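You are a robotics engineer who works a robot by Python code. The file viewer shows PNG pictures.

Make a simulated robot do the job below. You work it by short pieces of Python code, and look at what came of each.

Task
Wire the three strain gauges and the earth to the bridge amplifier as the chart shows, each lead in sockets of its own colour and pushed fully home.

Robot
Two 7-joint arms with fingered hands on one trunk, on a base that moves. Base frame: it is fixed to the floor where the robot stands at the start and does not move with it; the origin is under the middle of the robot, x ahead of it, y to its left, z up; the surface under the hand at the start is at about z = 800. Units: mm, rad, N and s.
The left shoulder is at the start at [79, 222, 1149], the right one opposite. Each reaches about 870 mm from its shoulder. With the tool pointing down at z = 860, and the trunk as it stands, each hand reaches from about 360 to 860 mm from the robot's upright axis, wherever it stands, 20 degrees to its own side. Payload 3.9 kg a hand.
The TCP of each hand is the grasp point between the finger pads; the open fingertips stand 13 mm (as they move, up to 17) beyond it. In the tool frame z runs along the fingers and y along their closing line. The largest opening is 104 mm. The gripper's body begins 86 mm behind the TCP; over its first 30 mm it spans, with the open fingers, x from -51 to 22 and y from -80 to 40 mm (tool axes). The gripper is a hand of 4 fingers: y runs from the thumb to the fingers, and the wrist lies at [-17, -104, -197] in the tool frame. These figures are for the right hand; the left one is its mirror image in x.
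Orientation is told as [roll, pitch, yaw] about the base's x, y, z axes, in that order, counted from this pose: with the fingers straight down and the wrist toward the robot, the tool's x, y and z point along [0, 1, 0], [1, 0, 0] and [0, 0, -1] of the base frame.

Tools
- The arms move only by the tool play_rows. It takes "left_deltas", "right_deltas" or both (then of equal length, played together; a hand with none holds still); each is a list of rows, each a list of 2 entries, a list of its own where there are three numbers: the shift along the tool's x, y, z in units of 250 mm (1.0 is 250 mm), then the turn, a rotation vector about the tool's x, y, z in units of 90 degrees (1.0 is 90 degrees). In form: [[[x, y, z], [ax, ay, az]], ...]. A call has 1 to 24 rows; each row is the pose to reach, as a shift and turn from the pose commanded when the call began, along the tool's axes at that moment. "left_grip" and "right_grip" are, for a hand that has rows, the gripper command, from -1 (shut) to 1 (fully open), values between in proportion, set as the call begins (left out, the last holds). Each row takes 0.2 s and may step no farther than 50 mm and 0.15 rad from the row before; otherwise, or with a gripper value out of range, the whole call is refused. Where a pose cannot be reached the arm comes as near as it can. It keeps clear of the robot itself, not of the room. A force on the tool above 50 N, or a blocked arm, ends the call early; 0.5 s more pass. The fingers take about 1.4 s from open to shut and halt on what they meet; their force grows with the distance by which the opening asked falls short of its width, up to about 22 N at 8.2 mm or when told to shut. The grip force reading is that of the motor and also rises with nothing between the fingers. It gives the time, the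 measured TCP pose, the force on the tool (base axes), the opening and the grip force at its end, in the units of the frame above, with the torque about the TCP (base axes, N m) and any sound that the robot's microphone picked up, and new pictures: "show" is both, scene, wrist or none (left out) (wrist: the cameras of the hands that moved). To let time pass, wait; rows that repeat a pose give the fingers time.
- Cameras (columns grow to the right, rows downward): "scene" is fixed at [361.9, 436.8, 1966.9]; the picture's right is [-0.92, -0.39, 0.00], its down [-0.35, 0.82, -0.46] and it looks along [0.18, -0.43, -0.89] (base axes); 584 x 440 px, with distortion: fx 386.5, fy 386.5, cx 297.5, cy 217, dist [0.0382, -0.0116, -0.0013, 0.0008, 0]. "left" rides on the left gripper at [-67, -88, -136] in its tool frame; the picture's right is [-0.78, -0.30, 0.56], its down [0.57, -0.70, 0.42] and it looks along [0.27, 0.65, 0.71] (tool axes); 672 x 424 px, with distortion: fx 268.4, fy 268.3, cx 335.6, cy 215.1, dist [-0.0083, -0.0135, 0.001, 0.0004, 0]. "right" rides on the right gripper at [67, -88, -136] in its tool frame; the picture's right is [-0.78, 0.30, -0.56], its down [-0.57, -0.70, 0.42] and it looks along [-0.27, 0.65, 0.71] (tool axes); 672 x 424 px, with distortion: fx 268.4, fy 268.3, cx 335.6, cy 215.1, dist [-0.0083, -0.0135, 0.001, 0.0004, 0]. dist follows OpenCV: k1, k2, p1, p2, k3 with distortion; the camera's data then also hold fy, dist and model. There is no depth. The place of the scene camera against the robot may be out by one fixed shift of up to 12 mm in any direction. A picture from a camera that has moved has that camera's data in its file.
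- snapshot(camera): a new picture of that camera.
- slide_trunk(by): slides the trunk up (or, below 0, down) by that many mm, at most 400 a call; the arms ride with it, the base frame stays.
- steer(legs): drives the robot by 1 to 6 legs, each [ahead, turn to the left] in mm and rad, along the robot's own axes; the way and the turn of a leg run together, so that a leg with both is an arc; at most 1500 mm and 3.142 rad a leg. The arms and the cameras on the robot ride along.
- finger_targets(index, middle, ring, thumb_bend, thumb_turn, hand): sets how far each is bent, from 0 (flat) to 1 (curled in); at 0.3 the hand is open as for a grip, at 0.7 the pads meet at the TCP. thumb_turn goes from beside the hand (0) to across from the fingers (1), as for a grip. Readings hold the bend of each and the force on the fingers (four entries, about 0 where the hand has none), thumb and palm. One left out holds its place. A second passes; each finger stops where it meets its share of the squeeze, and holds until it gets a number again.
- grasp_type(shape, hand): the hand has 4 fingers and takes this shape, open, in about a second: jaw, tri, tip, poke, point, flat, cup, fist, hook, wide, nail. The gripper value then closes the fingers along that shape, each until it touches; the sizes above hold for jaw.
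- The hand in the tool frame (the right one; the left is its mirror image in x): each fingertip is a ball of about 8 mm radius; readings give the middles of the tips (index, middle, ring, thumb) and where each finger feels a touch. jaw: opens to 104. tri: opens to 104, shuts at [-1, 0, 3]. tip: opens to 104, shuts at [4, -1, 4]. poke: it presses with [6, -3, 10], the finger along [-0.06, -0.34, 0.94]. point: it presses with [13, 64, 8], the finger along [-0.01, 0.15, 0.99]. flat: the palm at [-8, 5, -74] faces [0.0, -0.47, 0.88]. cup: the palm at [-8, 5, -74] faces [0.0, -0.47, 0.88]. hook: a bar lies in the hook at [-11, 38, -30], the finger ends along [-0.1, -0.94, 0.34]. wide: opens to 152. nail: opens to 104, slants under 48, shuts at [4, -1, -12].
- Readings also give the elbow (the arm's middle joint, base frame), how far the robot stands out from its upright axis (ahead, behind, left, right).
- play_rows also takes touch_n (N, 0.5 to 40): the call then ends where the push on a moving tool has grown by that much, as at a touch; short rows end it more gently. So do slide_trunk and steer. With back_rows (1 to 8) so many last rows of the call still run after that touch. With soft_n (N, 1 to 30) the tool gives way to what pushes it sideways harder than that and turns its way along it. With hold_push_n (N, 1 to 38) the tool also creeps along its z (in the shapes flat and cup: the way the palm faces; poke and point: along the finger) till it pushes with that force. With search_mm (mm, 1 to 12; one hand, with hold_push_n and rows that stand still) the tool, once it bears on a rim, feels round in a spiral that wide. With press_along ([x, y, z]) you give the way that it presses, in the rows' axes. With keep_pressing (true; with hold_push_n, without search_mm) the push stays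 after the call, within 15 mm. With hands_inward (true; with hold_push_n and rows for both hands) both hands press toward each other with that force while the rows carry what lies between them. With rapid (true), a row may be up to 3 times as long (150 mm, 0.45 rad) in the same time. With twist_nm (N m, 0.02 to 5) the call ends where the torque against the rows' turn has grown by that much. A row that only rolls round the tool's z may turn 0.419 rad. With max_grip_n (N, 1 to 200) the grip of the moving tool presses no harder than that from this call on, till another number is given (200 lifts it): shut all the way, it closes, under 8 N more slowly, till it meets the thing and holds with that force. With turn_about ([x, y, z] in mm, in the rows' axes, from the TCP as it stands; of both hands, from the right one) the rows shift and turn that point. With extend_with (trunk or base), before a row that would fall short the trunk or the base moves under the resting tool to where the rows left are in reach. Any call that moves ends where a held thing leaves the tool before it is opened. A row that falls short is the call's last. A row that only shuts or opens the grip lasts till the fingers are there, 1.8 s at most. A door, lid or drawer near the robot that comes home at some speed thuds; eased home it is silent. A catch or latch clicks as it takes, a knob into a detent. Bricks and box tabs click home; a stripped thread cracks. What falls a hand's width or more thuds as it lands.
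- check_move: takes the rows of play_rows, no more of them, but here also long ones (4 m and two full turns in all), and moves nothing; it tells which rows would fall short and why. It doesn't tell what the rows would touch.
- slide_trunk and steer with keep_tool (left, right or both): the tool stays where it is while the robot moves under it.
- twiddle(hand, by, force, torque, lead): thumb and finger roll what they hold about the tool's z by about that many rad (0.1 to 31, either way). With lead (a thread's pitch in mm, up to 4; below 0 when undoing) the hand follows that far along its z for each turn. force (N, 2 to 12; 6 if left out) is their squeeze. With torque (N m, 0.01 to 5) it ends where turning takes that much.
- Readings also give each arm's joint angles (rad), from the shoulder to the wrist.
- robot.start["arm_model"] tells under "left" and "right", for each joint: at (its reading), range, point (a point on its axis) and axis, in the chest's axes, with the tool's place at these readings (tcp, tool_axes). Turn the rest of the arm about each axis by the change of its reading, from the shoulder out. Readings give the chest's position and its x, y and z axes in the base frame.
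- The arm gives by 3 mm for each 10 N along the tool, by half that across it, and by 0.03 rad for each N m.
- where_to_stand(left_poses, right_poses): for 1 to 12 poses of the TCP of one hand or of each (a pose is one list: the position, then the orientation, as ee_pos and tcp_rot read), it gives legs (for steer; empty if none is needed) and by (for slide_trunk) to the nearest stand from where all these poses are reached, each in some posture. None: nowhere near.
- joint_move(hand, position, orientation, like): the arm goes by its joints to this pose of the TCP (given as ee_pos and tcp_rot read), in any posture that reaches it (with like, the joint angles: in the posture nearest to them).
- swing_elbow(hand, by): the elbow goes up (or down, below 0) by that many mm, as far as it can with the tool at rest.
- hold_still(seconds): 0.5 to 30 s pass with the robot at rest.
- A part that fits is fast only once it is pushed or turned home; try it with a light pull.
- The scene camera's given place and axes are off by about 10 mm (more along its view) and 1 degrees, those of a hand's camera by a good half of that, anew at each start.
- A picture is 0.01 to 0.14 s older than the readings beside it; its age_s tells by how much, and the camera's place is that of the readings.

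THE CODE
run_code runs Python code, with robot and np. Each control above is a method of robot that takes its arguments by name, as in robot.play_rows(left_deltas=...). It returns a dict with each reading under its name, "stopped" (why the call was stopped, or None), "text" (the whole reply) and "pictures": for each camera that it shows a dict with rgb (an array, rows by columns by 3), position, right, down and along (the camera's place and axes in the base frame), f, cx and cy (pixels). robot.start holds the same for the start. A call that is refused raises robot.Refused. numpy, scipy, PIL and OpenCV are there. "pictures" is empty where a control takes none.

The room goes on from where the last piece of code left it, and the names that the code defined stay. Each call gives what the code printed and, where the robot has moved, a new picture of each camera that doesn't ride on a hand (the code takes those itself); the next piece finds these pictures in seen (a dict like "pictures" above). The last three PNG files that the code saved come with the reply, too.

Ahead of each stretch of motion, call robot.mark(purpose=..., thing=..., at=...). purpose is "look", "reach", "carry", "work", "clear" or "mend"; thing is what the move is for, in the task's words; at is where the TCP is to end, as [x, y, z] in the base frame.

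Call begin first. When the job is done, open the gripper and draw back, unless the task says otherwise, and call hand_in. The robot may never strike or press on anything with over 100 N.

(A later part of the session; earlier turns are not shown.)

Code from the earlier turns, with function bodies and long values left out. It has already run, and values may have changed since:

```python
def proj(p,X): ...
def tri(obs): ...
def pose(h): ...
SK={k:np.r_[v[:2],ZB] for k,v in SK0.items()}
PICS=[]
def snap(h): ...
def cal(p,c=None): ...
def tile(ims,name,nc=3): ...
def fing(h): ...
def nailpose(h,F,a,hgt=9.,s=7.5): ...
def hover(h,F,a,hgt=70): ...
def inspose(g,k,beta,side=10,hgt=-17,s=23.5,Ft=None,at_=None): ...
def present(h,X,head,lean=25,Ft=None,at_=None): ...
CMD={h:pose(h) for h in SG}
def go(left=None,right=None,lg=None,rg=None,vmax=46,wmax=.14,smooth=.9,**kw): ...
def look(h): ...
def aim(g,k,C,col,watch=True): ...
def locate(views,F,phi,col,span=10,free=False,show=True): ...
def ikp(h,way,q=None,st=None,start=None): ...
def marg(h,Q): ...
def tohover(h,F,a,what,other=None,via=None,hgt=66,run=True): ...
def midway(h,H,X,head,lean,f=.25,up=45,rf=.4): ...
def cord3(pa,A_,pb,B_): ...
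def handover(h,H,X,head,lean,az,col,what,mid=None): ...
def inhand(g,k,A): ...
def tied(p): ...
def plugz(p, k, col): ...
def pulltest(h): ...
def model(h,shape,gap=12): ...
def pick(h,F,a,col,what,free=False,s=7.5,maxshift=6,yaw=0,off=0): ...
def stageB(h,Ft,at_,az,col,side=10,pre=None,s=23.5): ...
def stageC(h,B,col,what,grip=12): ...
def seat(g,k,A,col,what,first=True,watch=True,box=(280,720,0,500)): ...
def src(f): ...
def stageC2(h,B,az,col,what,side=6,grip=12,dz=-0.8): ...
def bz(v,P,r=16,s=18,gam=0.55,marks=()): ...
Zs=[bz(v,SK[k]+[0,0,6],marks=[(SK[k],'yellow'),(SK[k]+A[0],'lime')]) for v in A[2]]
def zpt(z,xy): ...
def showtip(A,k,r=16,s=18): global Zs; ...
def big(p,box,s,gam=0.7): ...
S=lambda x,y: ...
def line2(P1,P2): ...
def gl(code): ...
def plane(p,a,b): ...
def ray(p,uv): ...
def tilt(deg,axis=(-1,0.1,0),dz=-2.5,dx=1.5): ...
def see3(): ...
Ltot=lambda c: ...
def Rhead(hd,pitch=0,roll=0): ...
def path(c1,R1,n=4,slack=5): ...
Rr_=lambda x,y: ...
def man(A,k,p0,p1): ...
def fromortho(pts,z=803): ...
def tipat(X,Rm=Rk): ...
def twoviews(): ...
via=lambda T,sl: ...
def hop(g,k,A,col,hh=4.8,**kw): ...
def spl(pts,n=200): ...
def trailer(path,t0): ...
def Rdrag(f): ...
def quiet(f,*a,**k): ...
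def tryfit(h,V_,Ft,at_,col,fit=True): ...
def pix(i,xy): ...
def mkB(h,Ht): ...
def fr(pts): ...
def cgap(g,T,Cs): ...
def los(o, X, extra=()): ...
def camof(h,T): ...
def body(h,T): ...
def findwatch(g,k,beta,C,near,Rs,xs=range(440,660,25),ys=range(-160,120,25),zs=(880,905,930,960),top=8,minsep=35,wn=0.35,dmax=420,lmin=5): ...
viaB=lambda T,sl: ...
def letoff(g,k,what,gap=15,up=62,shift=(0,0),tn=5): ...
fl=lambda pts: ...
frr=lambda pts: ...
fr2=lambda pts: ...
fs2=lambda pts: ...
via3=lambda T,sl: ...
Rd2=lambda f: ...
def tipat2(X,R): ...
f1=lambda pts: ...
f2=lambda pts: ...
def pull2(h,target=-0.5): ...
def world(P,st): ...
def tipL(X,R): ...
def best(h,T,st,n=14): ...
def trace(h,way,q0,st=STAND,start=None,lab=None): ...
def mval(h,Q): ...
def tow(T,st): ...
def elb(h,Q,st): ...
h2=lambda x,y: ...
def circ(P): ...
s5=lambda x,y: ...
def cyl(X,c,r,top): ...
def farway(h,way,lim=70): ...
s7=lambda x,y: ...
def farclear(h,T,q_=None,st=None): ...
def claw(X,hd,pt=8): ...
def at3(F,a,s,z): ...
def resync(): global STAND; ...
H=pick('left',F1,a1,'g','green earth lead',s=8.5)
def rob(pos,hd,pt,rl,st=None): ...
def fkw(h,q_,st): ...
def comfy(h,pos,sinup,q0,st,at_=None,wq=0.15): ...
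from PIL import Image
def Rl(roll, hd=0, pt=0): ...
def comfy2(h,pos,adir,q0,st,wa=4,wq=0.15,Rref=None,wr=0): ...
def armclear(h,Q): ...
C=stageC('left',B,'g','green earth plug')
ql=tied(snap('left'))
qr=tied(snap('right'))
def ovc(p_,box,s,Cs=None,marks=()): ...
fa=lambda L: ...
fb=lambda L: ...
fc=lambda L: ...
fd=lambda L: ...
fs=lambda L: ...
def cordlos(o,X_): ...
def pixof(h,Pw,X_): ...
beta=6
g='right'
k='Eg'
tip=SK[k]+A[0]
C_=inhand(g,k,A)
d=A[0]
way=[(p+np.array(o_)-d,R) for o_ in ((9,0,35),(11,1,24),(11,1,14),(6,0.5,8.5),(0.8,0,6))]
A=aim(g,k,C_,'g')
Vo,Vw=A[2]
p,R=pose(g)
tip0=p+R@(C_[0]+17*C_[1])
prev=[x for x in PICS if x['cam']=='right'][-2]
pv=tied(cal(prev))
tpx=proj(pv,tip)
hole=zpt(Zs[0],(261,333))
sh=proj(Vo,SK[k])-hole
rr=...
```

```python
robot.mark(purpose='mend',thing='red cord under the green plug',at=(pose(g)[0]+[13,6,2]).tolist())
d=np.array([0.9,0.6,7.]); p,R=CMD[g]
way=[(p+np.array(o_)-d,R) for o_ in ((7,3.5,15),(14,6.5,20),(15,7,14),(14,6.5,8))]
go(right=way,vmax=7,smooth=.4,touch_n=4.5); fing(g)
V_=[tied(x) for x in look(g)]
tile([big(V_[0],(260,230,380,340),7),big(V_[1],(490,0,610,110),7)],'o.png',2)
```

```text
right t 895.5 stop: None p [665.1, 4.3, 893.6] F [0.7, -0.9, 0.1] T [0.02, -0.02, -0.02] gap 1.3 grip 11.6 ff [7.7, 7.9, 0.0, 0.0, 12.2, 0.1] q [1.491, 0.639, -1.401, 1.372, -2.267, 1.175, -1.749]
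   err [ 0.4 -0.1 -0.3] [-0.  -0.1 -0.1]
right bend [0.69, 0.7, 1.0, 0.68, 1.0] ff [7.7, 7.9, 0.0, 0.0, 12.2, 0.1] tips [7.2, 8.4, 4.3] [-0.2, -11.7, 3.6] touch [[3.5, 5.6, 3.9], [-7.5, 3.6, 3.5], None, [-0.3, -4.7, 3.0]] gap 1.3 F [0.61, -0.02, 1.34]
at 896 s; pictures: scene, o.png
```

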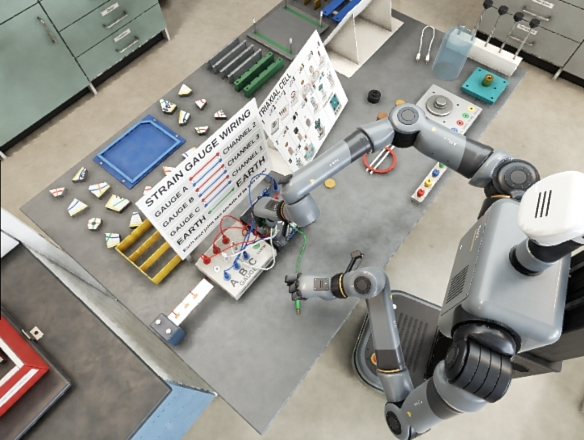

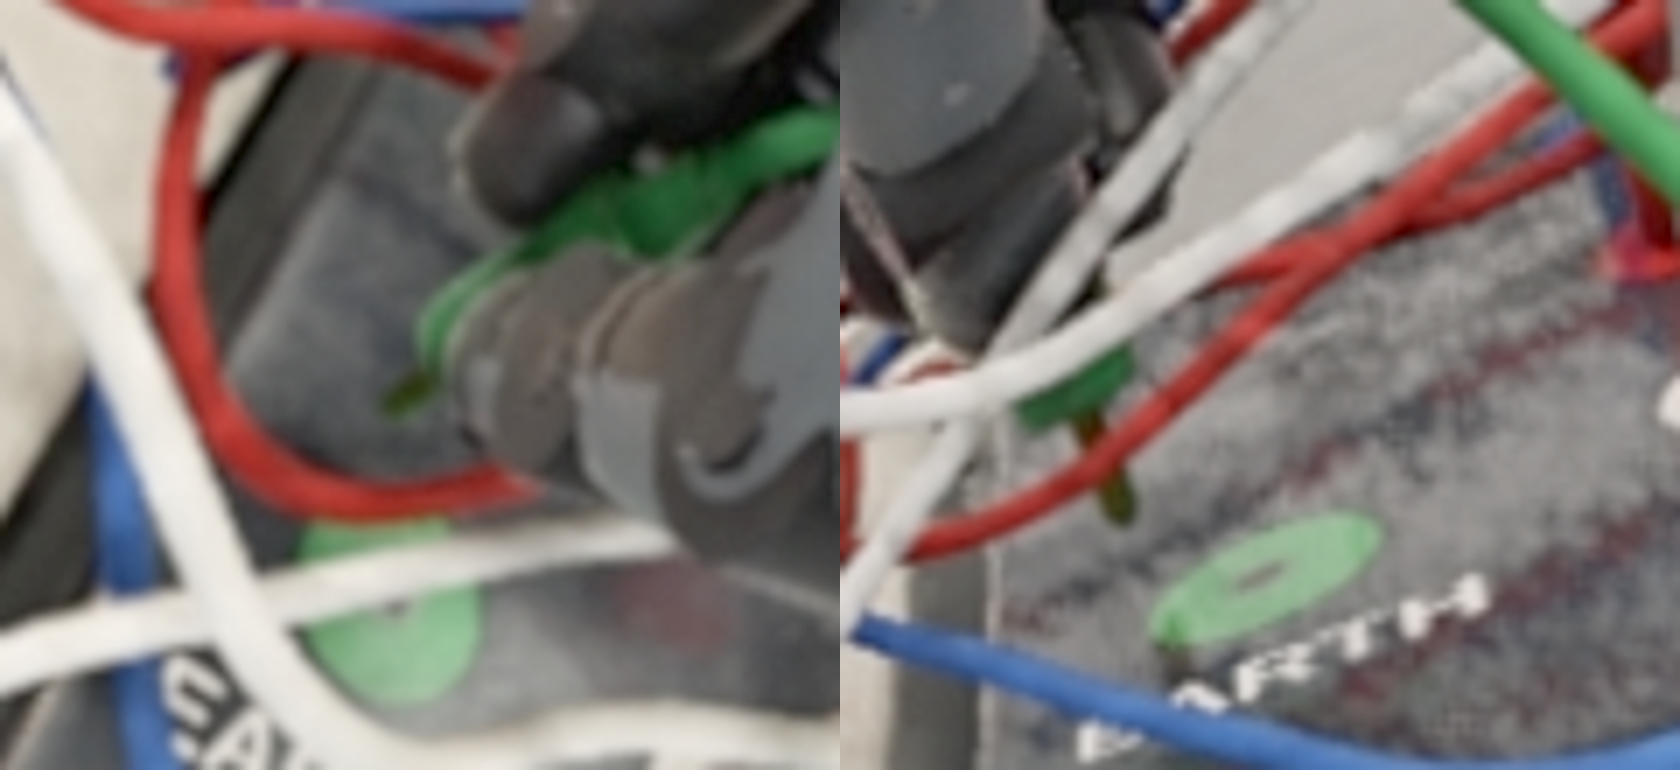

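```python
fo=lambda L:[(260+x/7-.5,230+y/7-.5) for x,y in L]
fw=lambda L:[(490+(x-840)/7-.5,y/7-.5) for x,y in L]
Vo,Vw=V_
print(proj(Vo,SK[k]),fo([(392,600)]),proj(Vw,SK[k]),fw([(1262,574)]))
sh=np.ravel(proj(Vo,SK[k]))-np.array(fo([(392,598)])[0]); shw=np.ravel(proj(Vw,SK[k]))-np.array(fw([(1262,574)])[0])
rr=cord3(Vo,np.array(fo([(200,400),(240,460),(300,492),(360,500),(430,497),(500,485)]))+sh,Vw,np.array(fw([(840,560),(920,545),(1000,520),(1100,470),(1180,395),(1280,300),(1400,205),(1500,120)]))+shw); print(rr[:,:3]-SK[k],rr[:,3])
Xt,e=tri([(Vo,np.array(fo([(392,408)])[0])+sh),(Vw,np.array(fw([(1125,520)])[0])+shw)]); print('tip',Xt-SK[k],e)
```

```text
[315.3 314.2] [(315.5, 315.2142857142857)] [549.7  82.2] [(549.7857142857143, 81.5)]
[[-1.1 35.6 27.3]
 [-4.6 30.3 26.2]
 [-4.2 22.9 23.6]
 [-2.  15.9 21.7]
 [ 1.2  8.2 20.8]
 [ 4.5  1.  21.6]] [0.1 0.1 0.1 0.2 0.1 0. ]
tip [16.6  6.9  6.8] [np.float64(0.37229525596135715), np.float64(0.41743867713045296)]
at 896 s; pictures: none, as the robot has not moved
```

```python
robot.mark(purpose='carry',thing='green earth plug to the amplifier EARTH socket',at=(inspose(g,k,beta,Ft=C[0],at_=C[1])[0]).tolist())
d=Xt-SK[k]; p,R=CMD[g]; z0=pose(g)[0][2]
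way=[(p+np.array(o_)-d,R) for o_ in ((16,6.5,3.2),(13,5,1.2))]
go(right=way,vmax=3,smooth=.3,touch_n=3.5); fing(g); print('dz',pose(g)[0][2]-z0)
V_=[tied(x) for x in look(g)]
tile([big(V_[0],(260,230,380,340),7),big(V_[1],(490,0,610,110),7)],'o.png',2)
```

```text
right t 896.7 stop: None p [661.4, 3.2, 886.9] F [-0.5, 0.3, 0.4] T [-0.01, 0.0, 0.01] gap 1.3 grip 12.2 ff [7.7, 7.9, 0.0, 0.0, 12.1, 0.0] q [1.484, 0.646, -1.408, 1.393, -2.279, 1.173, -1.73]
   err [ 0.1  0.7 -1.3] [-0.  -0.  -0.1]
right bend [0.69, 0.7, 1.0, 0.68, 1.0] ff [7.7, 7.9, 0.0, 0.0, 12.1, 0.0] tips [7.2, 8.4, 4.3] [-0.2, -11.7, 3.6] touch [[3.2, 5.0, 3.1], [-6.4, 4.2, 4.2], None, [-0.1, -5.1, 3.6]] gap 1.3 F [0.61, -0.02, 1.34]
dz -6.7000000000000455
at 897 s; pictures: scene, o.png
```

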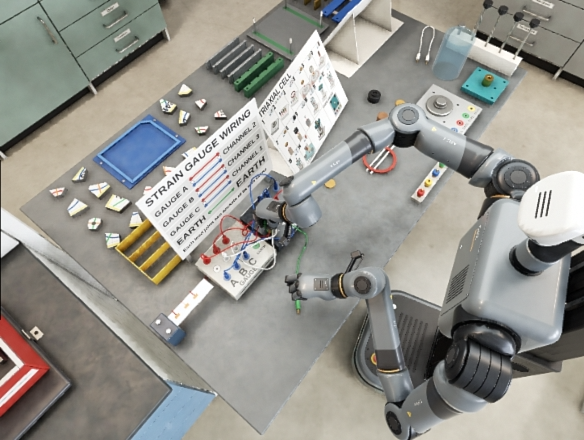

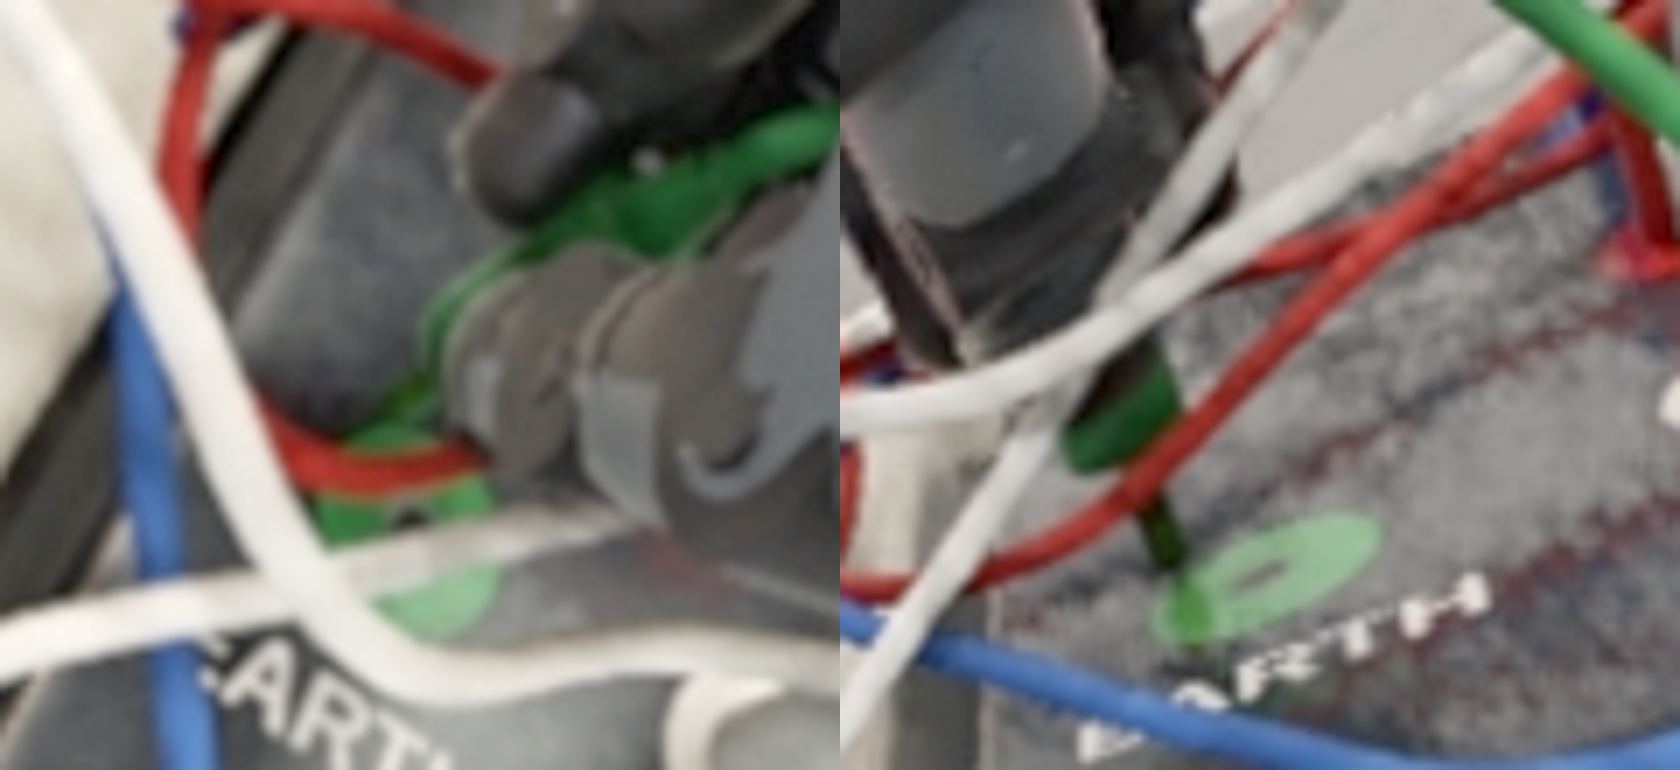

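```python
Vo,Vw=V_
sh=np.ravel(proj(Vo,SK[k]))-np.array(fo([(408,520)])[0]); shw=np.ravel(proj(Vw,SK[k]))-np.array(fw([(1262,574)])[0]); print(sh,shw)
rr=cord3(Vo,np.array(fo([(275,435),(320,468),(370,477),(420,473),(470,456)]))+sh,Vw,np.array(fw([(840,585),(920,585),(1000,570),(1080,535),(1140,490),(1220,395),(1320,280),(1450,195),(1580,80)]))+shw); print(rr[:,:3]-SK[k],rr[:,3])
Xt,e=tri([(Vo,np.array(fo([(392,408)])[0])+sh),(Vw,np.array(fw([(1175,566)])[0])+shw)]); print('tip',Xt-SK[k],e)
tile([ovc(Vo,(150,100,400,340),4)],'o.png')
```

```text
[0.6 1.4] [0.2 0.6]
[[-6.4 24.7 19.5]
 [-7.5 19.6 18.8]
 [-6.2 13.9 17.8]
 [-4.1  8.9 17.9]
 [-1.1  4.1 18.7]] [0.1 0.2 0.2 0.2 0.1]
tip [10.3  4.9  1.4] [np.float64(0.6273618032103807), np.float64(0.7036719477525645)]
at 897 s; pictures: o.png
```

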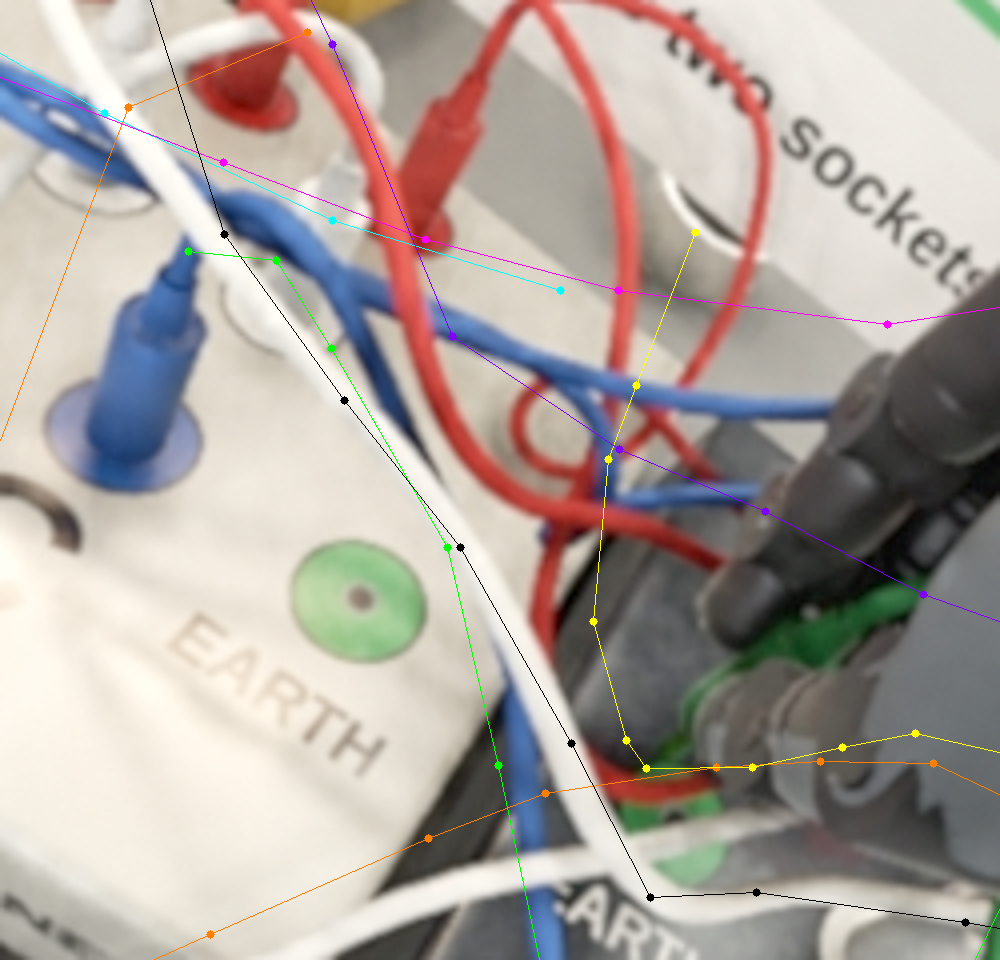

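```python
d=np.array([11.8,5.3,0.9]); p,R=CMD[g]; P0=pose(g)[0]
way=[(p+np.array([-d[0]*f,-d[1]*f,0.2]),R) for f in (.5,1)]
go(right=way,vmax=3,smooth=.3,touch_n=3.5); fing(g); print('moved',pose(g)[0]-P0)
V_=[tied(x) for x in look(g)]
tile([big(V_[0],(260,230,380,340),7),big(V_[1],(490,0,610,110),7)],'o.png',2)
```

```text
right t 898.1 stop: None p [648.4, -1.8, 886.8] F [-0.2, 0.6, 0.3] T [-0.02, 0.0, 0.0] gap 1.3 grip 12.3 ff [7.6, 7.9, 0.1, 0.0, 11.9, 0.0] q [1.482, 0.679, -1.414, 1.457, -2.288, 1.189, -1.7]
   err [-1.1  0.8 -1.1] [-0.  -0.1  0.1]
right bend [0.69, 0.7, 1.0, 0.68, 1.0] ff [7.6, 7.9, 0.1, 0.0, 11.9, 0.0] tips [7.2, 8.4, 4.3] [-0.2, -11.7, 3.6] touch [[2.7, 4.4, 3.4], [-7.3, 3.5, 3.2], None, [-0.1, -4.8, 2.9]] gap 1.3 F [0.61, -0.02, 1.34]
moved [-13.   -5.   -0.1]
at 898 s; pictures: scene, o.png
```

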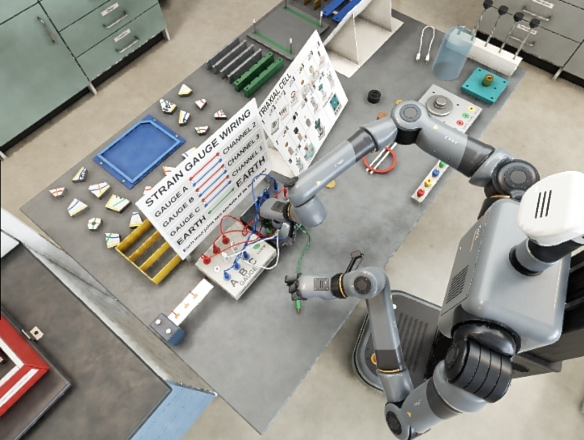

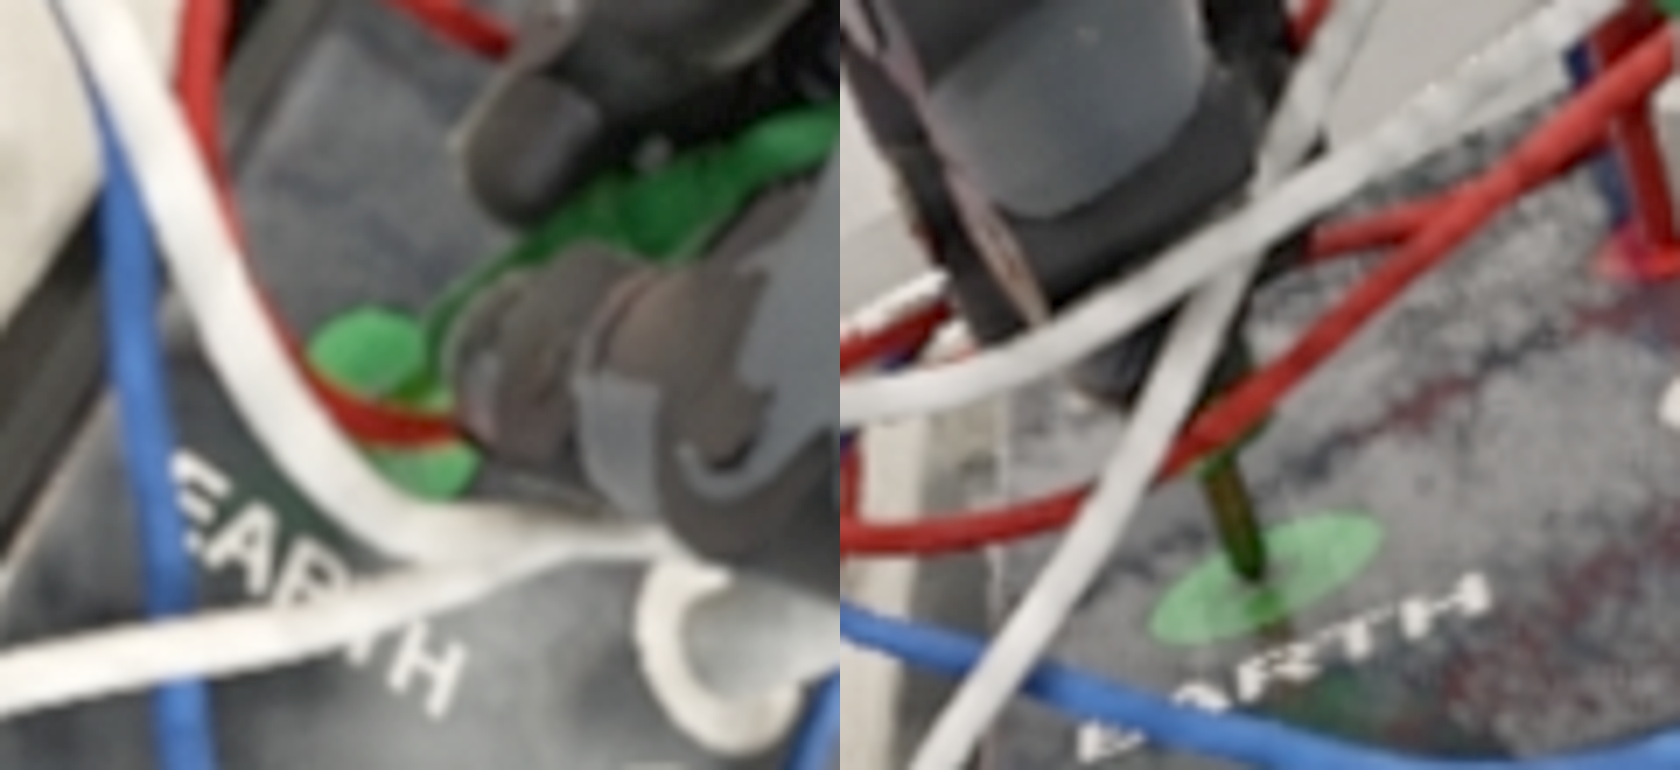

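```python
Vo,Vw=V_
sh=np.ravel(proj(Vo,SK[k]))-np.array(fo([(392,403)])[0]); shw=np.ravel(proj(Vw,SK[k]))-np.array(fw([(1264,576)])[0]); print(sh,shw)
Xt,e=tri([(Vo,np.array(fo([(392,408)])[0])+sh),(Vw,np.array(fw([(1250,578)])[0])+shw)]); print('tip',Xt-SK[k],e)
```

```text
[0.1 1.2] [-0.3  0.3]
tip [-1.6  1.2  1.6] [np.float64(0.5849444777076053), np.float64(0.6894190229422931)]
at 898 s; pictures: none, as the robot has not moved
```

```python
zref,ok=seat(g,k,(np.array([-1.1,1.2,1.0]),np.array([0,0,-1.]),V_),'g','green earth plug into the amplifier EARTH socket',first=False,box=(350,760,-200,300))
```

```text
right t 899.5 stop: None p [650.1, -3.0, 880.9] F [-0.6, 0.7, 2.8] T [0.02, -0.01, -0.04] gap 1.3 grip 11.5 ff [8.0, 7.9, 0.1, 0.0, 12.6, 0.0] q [1.473, 0.675, -1.421, 1.45, -2.295, 1.178, -1.696]
depth 4.9
right t 901.6 stop: None p [649.1, -4.1, 868.8] F [-0.8, 1.2, 8.8] T [0.01, 0.04, 0.0] gap 1.5 grip 12.6 ff [8.9, 8.7, 0.0, 0.1, 14.5, 0.0] q [1.457, 0.663, -1.431, 1.438, -2.316, 1.161, -1.682]
  !! ['heard: snap']
depth 17.0
right bend [0.69, 0.7, 1.0, 0.68, 1.0] ff [8.9, 8.7, 0.0, 0.1, 14.5, 0.0] tips [7.2, 8.4, 4.3] [0.2, -10.0, 3.1] touch [[3.1, 5.0, 3.6], [-7.3, 3.6, 4.6], None, [-0.4, -4.7, 2.1]] gap 1.5 F [-0.19, 0.7, 7.61]
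SNAP
at 902 s; pictures: scene, p.png, o.png
```

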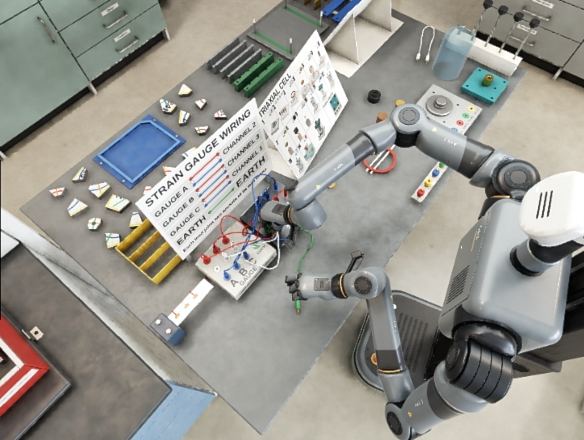

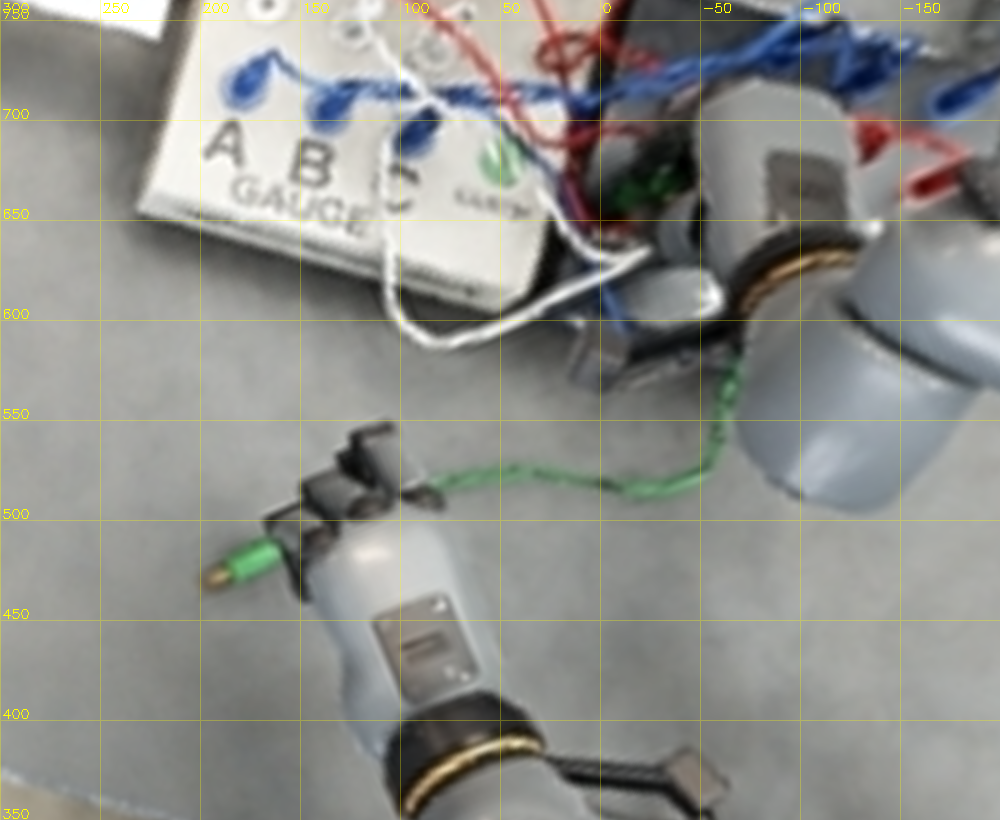

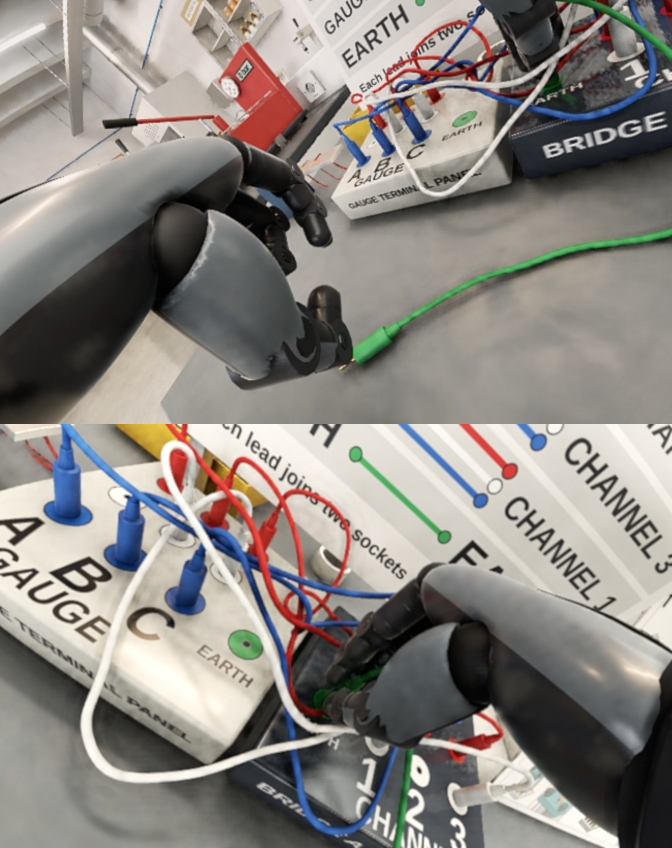

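```python
robot.mark(purpose='work',thing='green plug in the amplifier EARTH socket: light pull',at=pose(g)[0].tolist())
ok=pulltest(g); print(ok)
if ok:
    letoff(g,k,'green plug in the amplifier EARTH socket',up=75,shift=(0,0),tn=4); fing(g)
    twoviews(); Image.fromarray(np.hstack([plugz(tied(ql),k,'g'),plugz(tied(qr),k,'g')])).save('s.png')
```

```text
pull: rose 1.9 F [-0.12, 2.48, -3.86]
True
right t 907.5 stop: None p [650.5, -4.1, 946.6] F [0.5, 0.2, 1.0] T [0.01, -0.03, 0.01] gap 14.9 grip 0.1 ff [0.1, 0.0, 0.0, 0.0, 0.0, 0.0] q [1.557, 0.733, -1.368, 1.48, -2.192, 1.243, -1.77]
   err [ 0.3 -0.3  0.9] [-0.1 -0.2  0. ]
right bend [0.64, 0.64, 0.95, 0.64, 1.0] ff [0.1, 0.0, 0.0, 0.0, 0.0, 0.0] tips [8.4, 15.3, 4.3] [-0.4, -16.9, 2.8] touch [[3.2, 5.4, 3.5], [-6.6, 4.2, 3.9], None, [-0.1, -5.5, 2.9]] gap 14.9 F [-0.02, 1.57, -0.96]
at 908 s; pictures: scene, p.png, o.png, s.png
```

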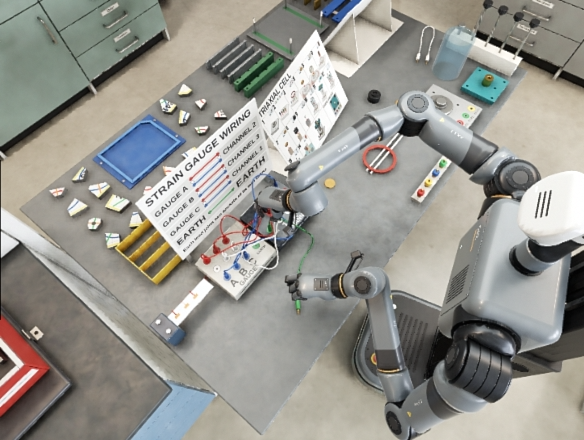

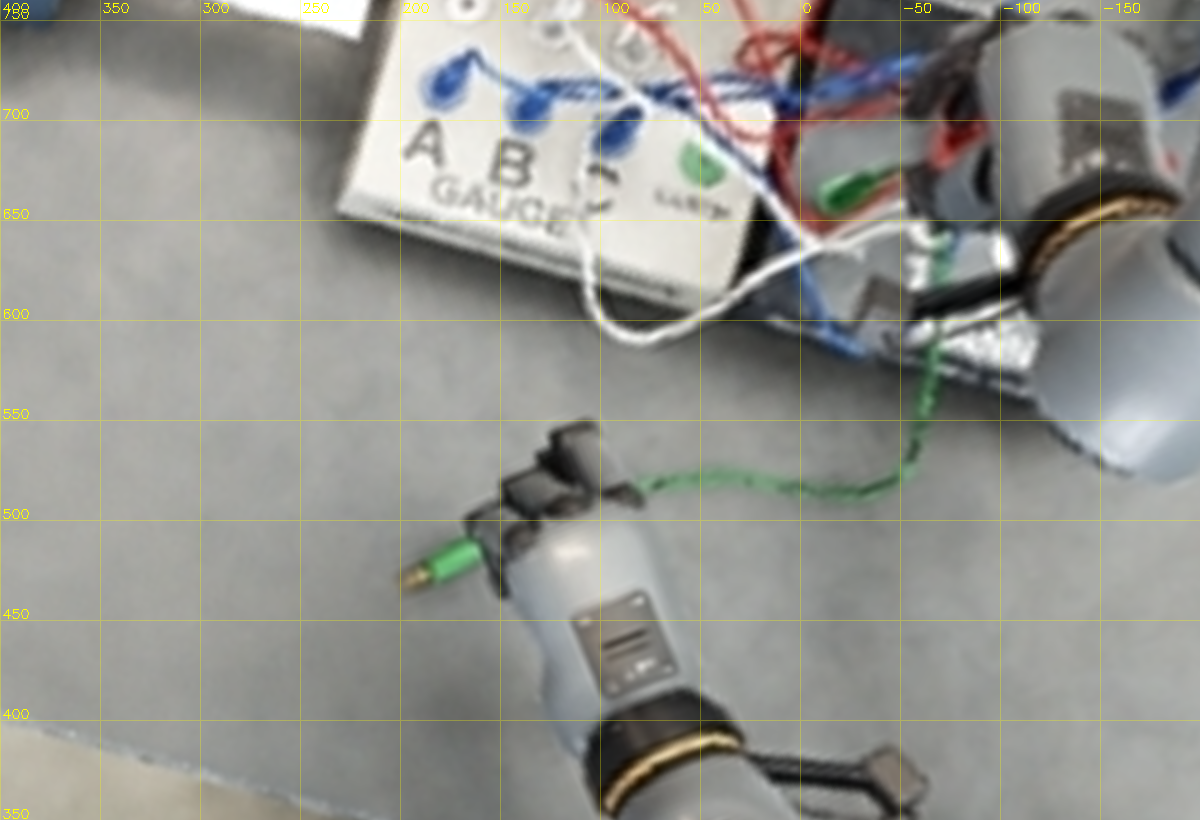

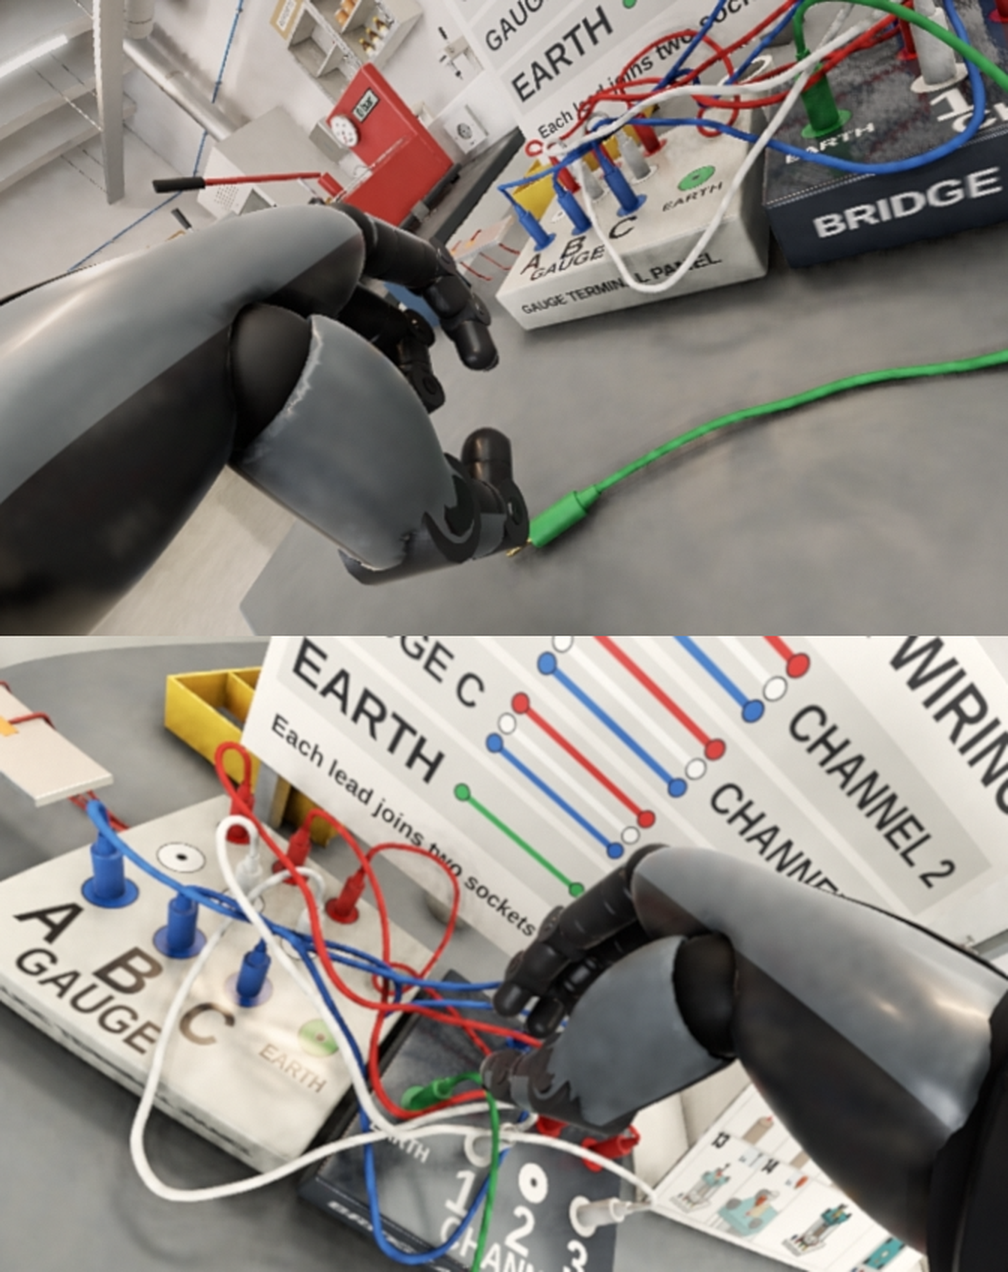

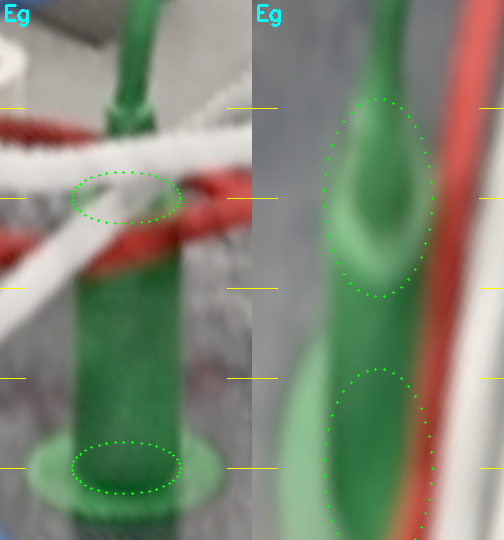

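```python
FB,aB,ims=locate([tied(ql)],(476,184),118,'g',span=8); tile(ims,'o.png')
Wr=(np.array([575,-60,1010.]),Rhead(0,0,10))
tohover('left',FB,aB,'second green plug',other=[Wr],run=False)
Hh=hover('left',FB,aB,66); Tn=nailpose('left',FB,aB); Q=ikp('left',[Hh,Tn]); print(marg('left',Q),Q[-1].round(2), Hh[0])
Pp,Fw,aw=present('left',[510,140,900],-3,20,*H); Q2=ikp('left',[Pp],q=Q[-1][:7],start=Tn); print(marg('left',Q2),Q2[-1].round(2))
```

```text
plug [475.4 185.  805.2] phi 118.5 tilt -0.0 q 0.68
left 5 rows {}
right 5 rows {}
hands (126.8, 'palm3', 'cam') 0
['every row is in reach']
left 1 rows {'table': (1.0, 'itip', 0)}
other hand at pick [(152.0, 'cam', 'tn1')]
m0.12(j6) |q6|min 1.64 e0 [ 0.   0.3 -0.6  2.1 -0.4 -1.8  1.2  0. ] [456.8 184.4 853. ]
m0.21(j4) |q6|min 1.39 e0 [-0.   0.1  0.1  2.2  1.  -1.4  0.8  0. ]
at 908 s; pictures: scene, o.png
```

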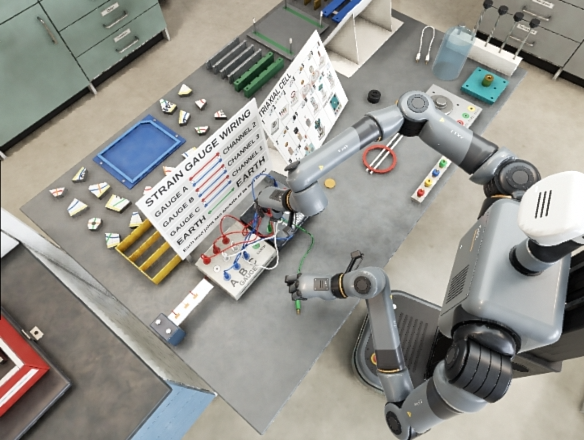

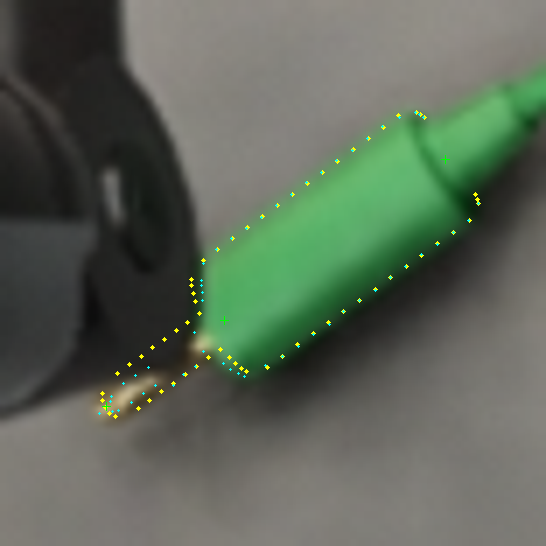

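```python
tohover('left',FB,aB,'second green plug',other=[(CMD['right'][0]+[-15,-10,40],CMD['right'][1]),Wr])
H=pick('left',FB,aB,'g','second green plug',s=8); print(H)
```

```text
left 5 rows {}
right 5 rows {}
hands (127.8, 'palm3', 'cam') 0
['every row is in reach']
left 1 rows {'table': (1.0, 'itip', 0)}
other hand at pick [(152.0, 'cam', 'tn1')]
left t 909.0 stop: None p [458.1, 184.9, 853.1] F [-0.6, -0.5, 0.8] T [0.0, 0.01, -0.03] gap 25.0 grip 0.1 ff [0.1, 0.0, 0.0, 0.0, 0.1, 0.0] q [0.072, 0.239, -0.557, 2.231, -0.41, -1.95, 1.114]
   err [1.3 0.5 0.1] [0.1 0.1 0.2]
right t 909.0 stop: None p [574.4, -59.9, 1009.5] F [0.0, -0.1, -0.8] T [-0.01, -0.03, 0.02] gap 24.8 grip 0.0 ff [0.1, 0.1, 0.0, 0.0, 0.0, 0.0] q [1.494, 1.148, -1.225, 1.813, -1.866, 1.138, -2.012]
   err [-0.6  0.1 -0.5] [-0.1 -0.3 -0.2]
plug [476.  184.9 805.2] phi 117.9 tilt -0.0 q 0.93
left t 909.9 stop: None p [476.6, 181.6, 808.2] F [-0.4, -0.1, 0.3] T [0.01, -0.02, -0.01] gap 25.0 grip 0.1 ff [0.1, 0.1, 0.0, 0.0, 0.0, 0.0] q [0.051, 0.265, -0.569, 2.112, -0.387, -1.806, 1.173]
   err [-0.7 -0.3  0.2] [ 0.3 -0.  -0.1]
left t 911.7 stop: stopped in row 6 (left hand): the force on the tool changed by as much as was asked; the commanded pose now lies on the row's line, as far along as the tool got p [477.1, 182.3, 795.8] F [-0.8, 0.1, 1.9] T [-0.03, 0.01, -0.03] gap 24.6 grip 0.0 ff [0.1, 0.1, 0.0, 0.0, 1.4, 0.0] q [0.031, 0.267, -0.574, 2.091, -0.393, -1.768, 1.189]
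  !! ["stopped in row 6 (left hand): the force on the tool changed by as much as was asked; the commanded pose now lies on the row's line, as far along as the tool got"]
left bend [0.71, 0.93, 0.95, 0.5, 1.0] ff [0.1, 0.1, 0.0, 0.0, 1.4, 0.0] tips [-9.6, 19.6, -12.1] [-0.9, -21.7, -13.7] touch [None, None, None, [-5.8, -15.8, -4.4]] gap 24.6 F [-0.08, -0.05, 0.08]
(array([498.4, 187. , 808. ]), array([460.7, 167.9, 809.4])) aim [479.7 177.8 805.2]
tips above table 9.5
left t 913.2 stop: None p [477.0, 180.9, 795.1] F [1.9, -0.8, 2.3] T [-0.01, 0.0, 0.04] gap 8.4 grip 5.0 ff [5.0, 0.1, 0.0, 0.0, 3.8, 0.0] q [0.031, 0.267, -0.574, 2.089, -0.394, -1.768, 1.19]
left bend [0.75, 0.96, 0.98, 0.5, 1.0] ff [5.0, 0.1, 0.0, 0.0, 3.8, 0.0] tips [-7.6, 8.1, -11.8] [0.0, -15.3, -13.7] touch [[-6.7, 3.8, -9.3], None, None, [-2.7, -9.6, -12.0]] gap 8.4 F [0.36, -0.1, 2.6]
left t 914.0 stop: None p [477.0, 181.9, 809.9] F [-0.5, 0.1, -0.4] T [-0.02, -0.01, -0.01] gap 7.4 grip 4.3 ff [3.8, 0.0, 0.0, 0.0, 3.7, 0.1] q [0.052, 0.258, -0.564, 2.115, -0.391, -1.81, 1.164]
left bend [0.75, 0.99, 1.0, 0.5, 1.0] ff [3.8, 0.0, 0.0, 0.0, 3.7, 0.1] tips [-7.6, 8.1, -11.8] [0.0, -15.3, -13.7] touch [[-5.4, 2.5, -10.7], None, None, [-1.5, -8.0, -12.4]] gap 7.4 F [0.36, -0.1, 2.6]
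held F [  4.4  -0.5 -10.4] a [ 1.   0.3 -0.1] tip [ 20.8   4.  -11.6] theta -4.0 side 15.3 grip s 8.8
(array([  4.4,  -0.5, -10.4]), array([ 1. ,  0.3, -0.1]))
at 914 s; pictures: scene, o.png
```

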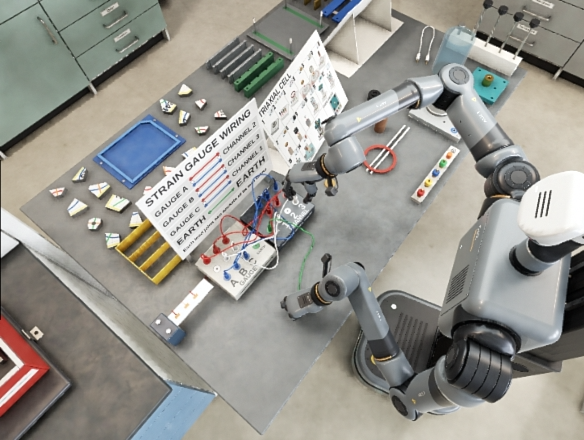

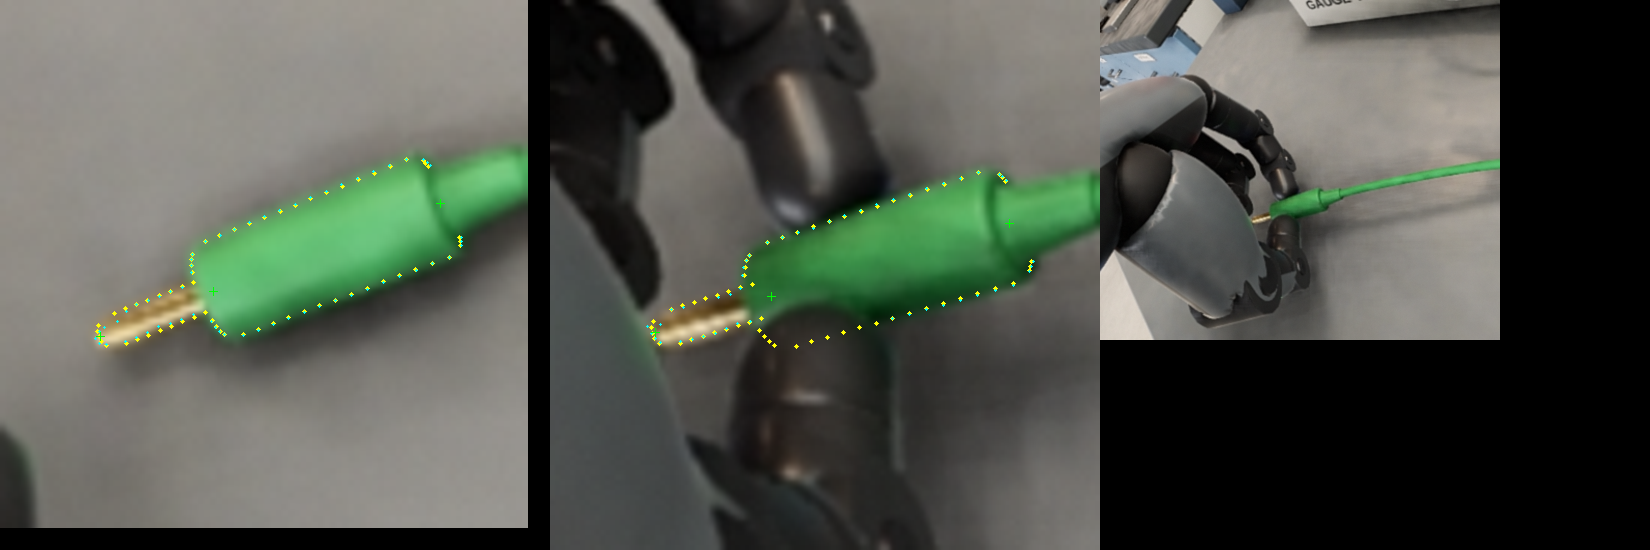

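```python
np.set_printoptions(suppress=True,precision=2)
pS=snap('scene'); pR=tied(snap('right')); pR0=tied(qr)
X=[502,165,900]
H2=handover('left',H,X,-3,20,34,'g','second green plug, to the right hand',mid=midway('left',H,X,-3,20))
print(H2)
```

```text
left 13 rows {'table': (23.2, 'itip', 0)}
right 13 rows {}
hands (48.3, 'tip_', 'tn1') 12
['every row is in reach']
left t 917.2 stop: None p [504.2, 154.8, 901.1] F [-0.3, 1.8, -0.9] T [0.03, -0.03, -0.01] gap 7.4 grip 5.1 ff [3.7, 0.1, 0.0, 0.0, 3.7, 0.0] q [-0.091, 0.202, 0.161, 2.19, 1.159, -1.312, 0.801]
   err [1.11 1.04 0.03] [-0.02 -0.13  0.35]
right t 917.2 stop: None p [505.4, 126.9, 973.4] F [0.4, -0.3, 1.0] T [-0.01, 0.04, -0.02] gap 24.8 grip 0.1 ff [0.1, 0.1, 0.0, 0.1, 0.0, 0.1] q [1.396, 0.846, -1.232, 1.988, -2.388, 0.827, -1.78]
   err [ 1.56 -0.94 -0.62] [ 0.11  0.16 -0.15]
left bend [0.75, 0.99, 1.0, 0.5, 1.0] ff [3.7, 0.1, 0.0, 0.0, 3.7, 0.0] tips [-7.3, 9.4, -11.9] [0.0, -15.3, -13.7] touch [[-6.4, 3.1, -11.4], None, None, [-2.5, -8.1, -11.7]] gap 7.4 F [0.36, -0.1, 2.6]

held F [  4.85  -1.08 -12.23] a [ 0.96  0.27 -0.11] tip [ 21.12   3.44 -14.18] theta -6.8 side 15.4 grip s None
plug axis [ 0.02  0.39 -0.92]
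(array([  4.85,  -1.08, -12.23]), array([ 0.96,  0.27, -0.11]))
at 917 s; pictures: scene, p.png
```

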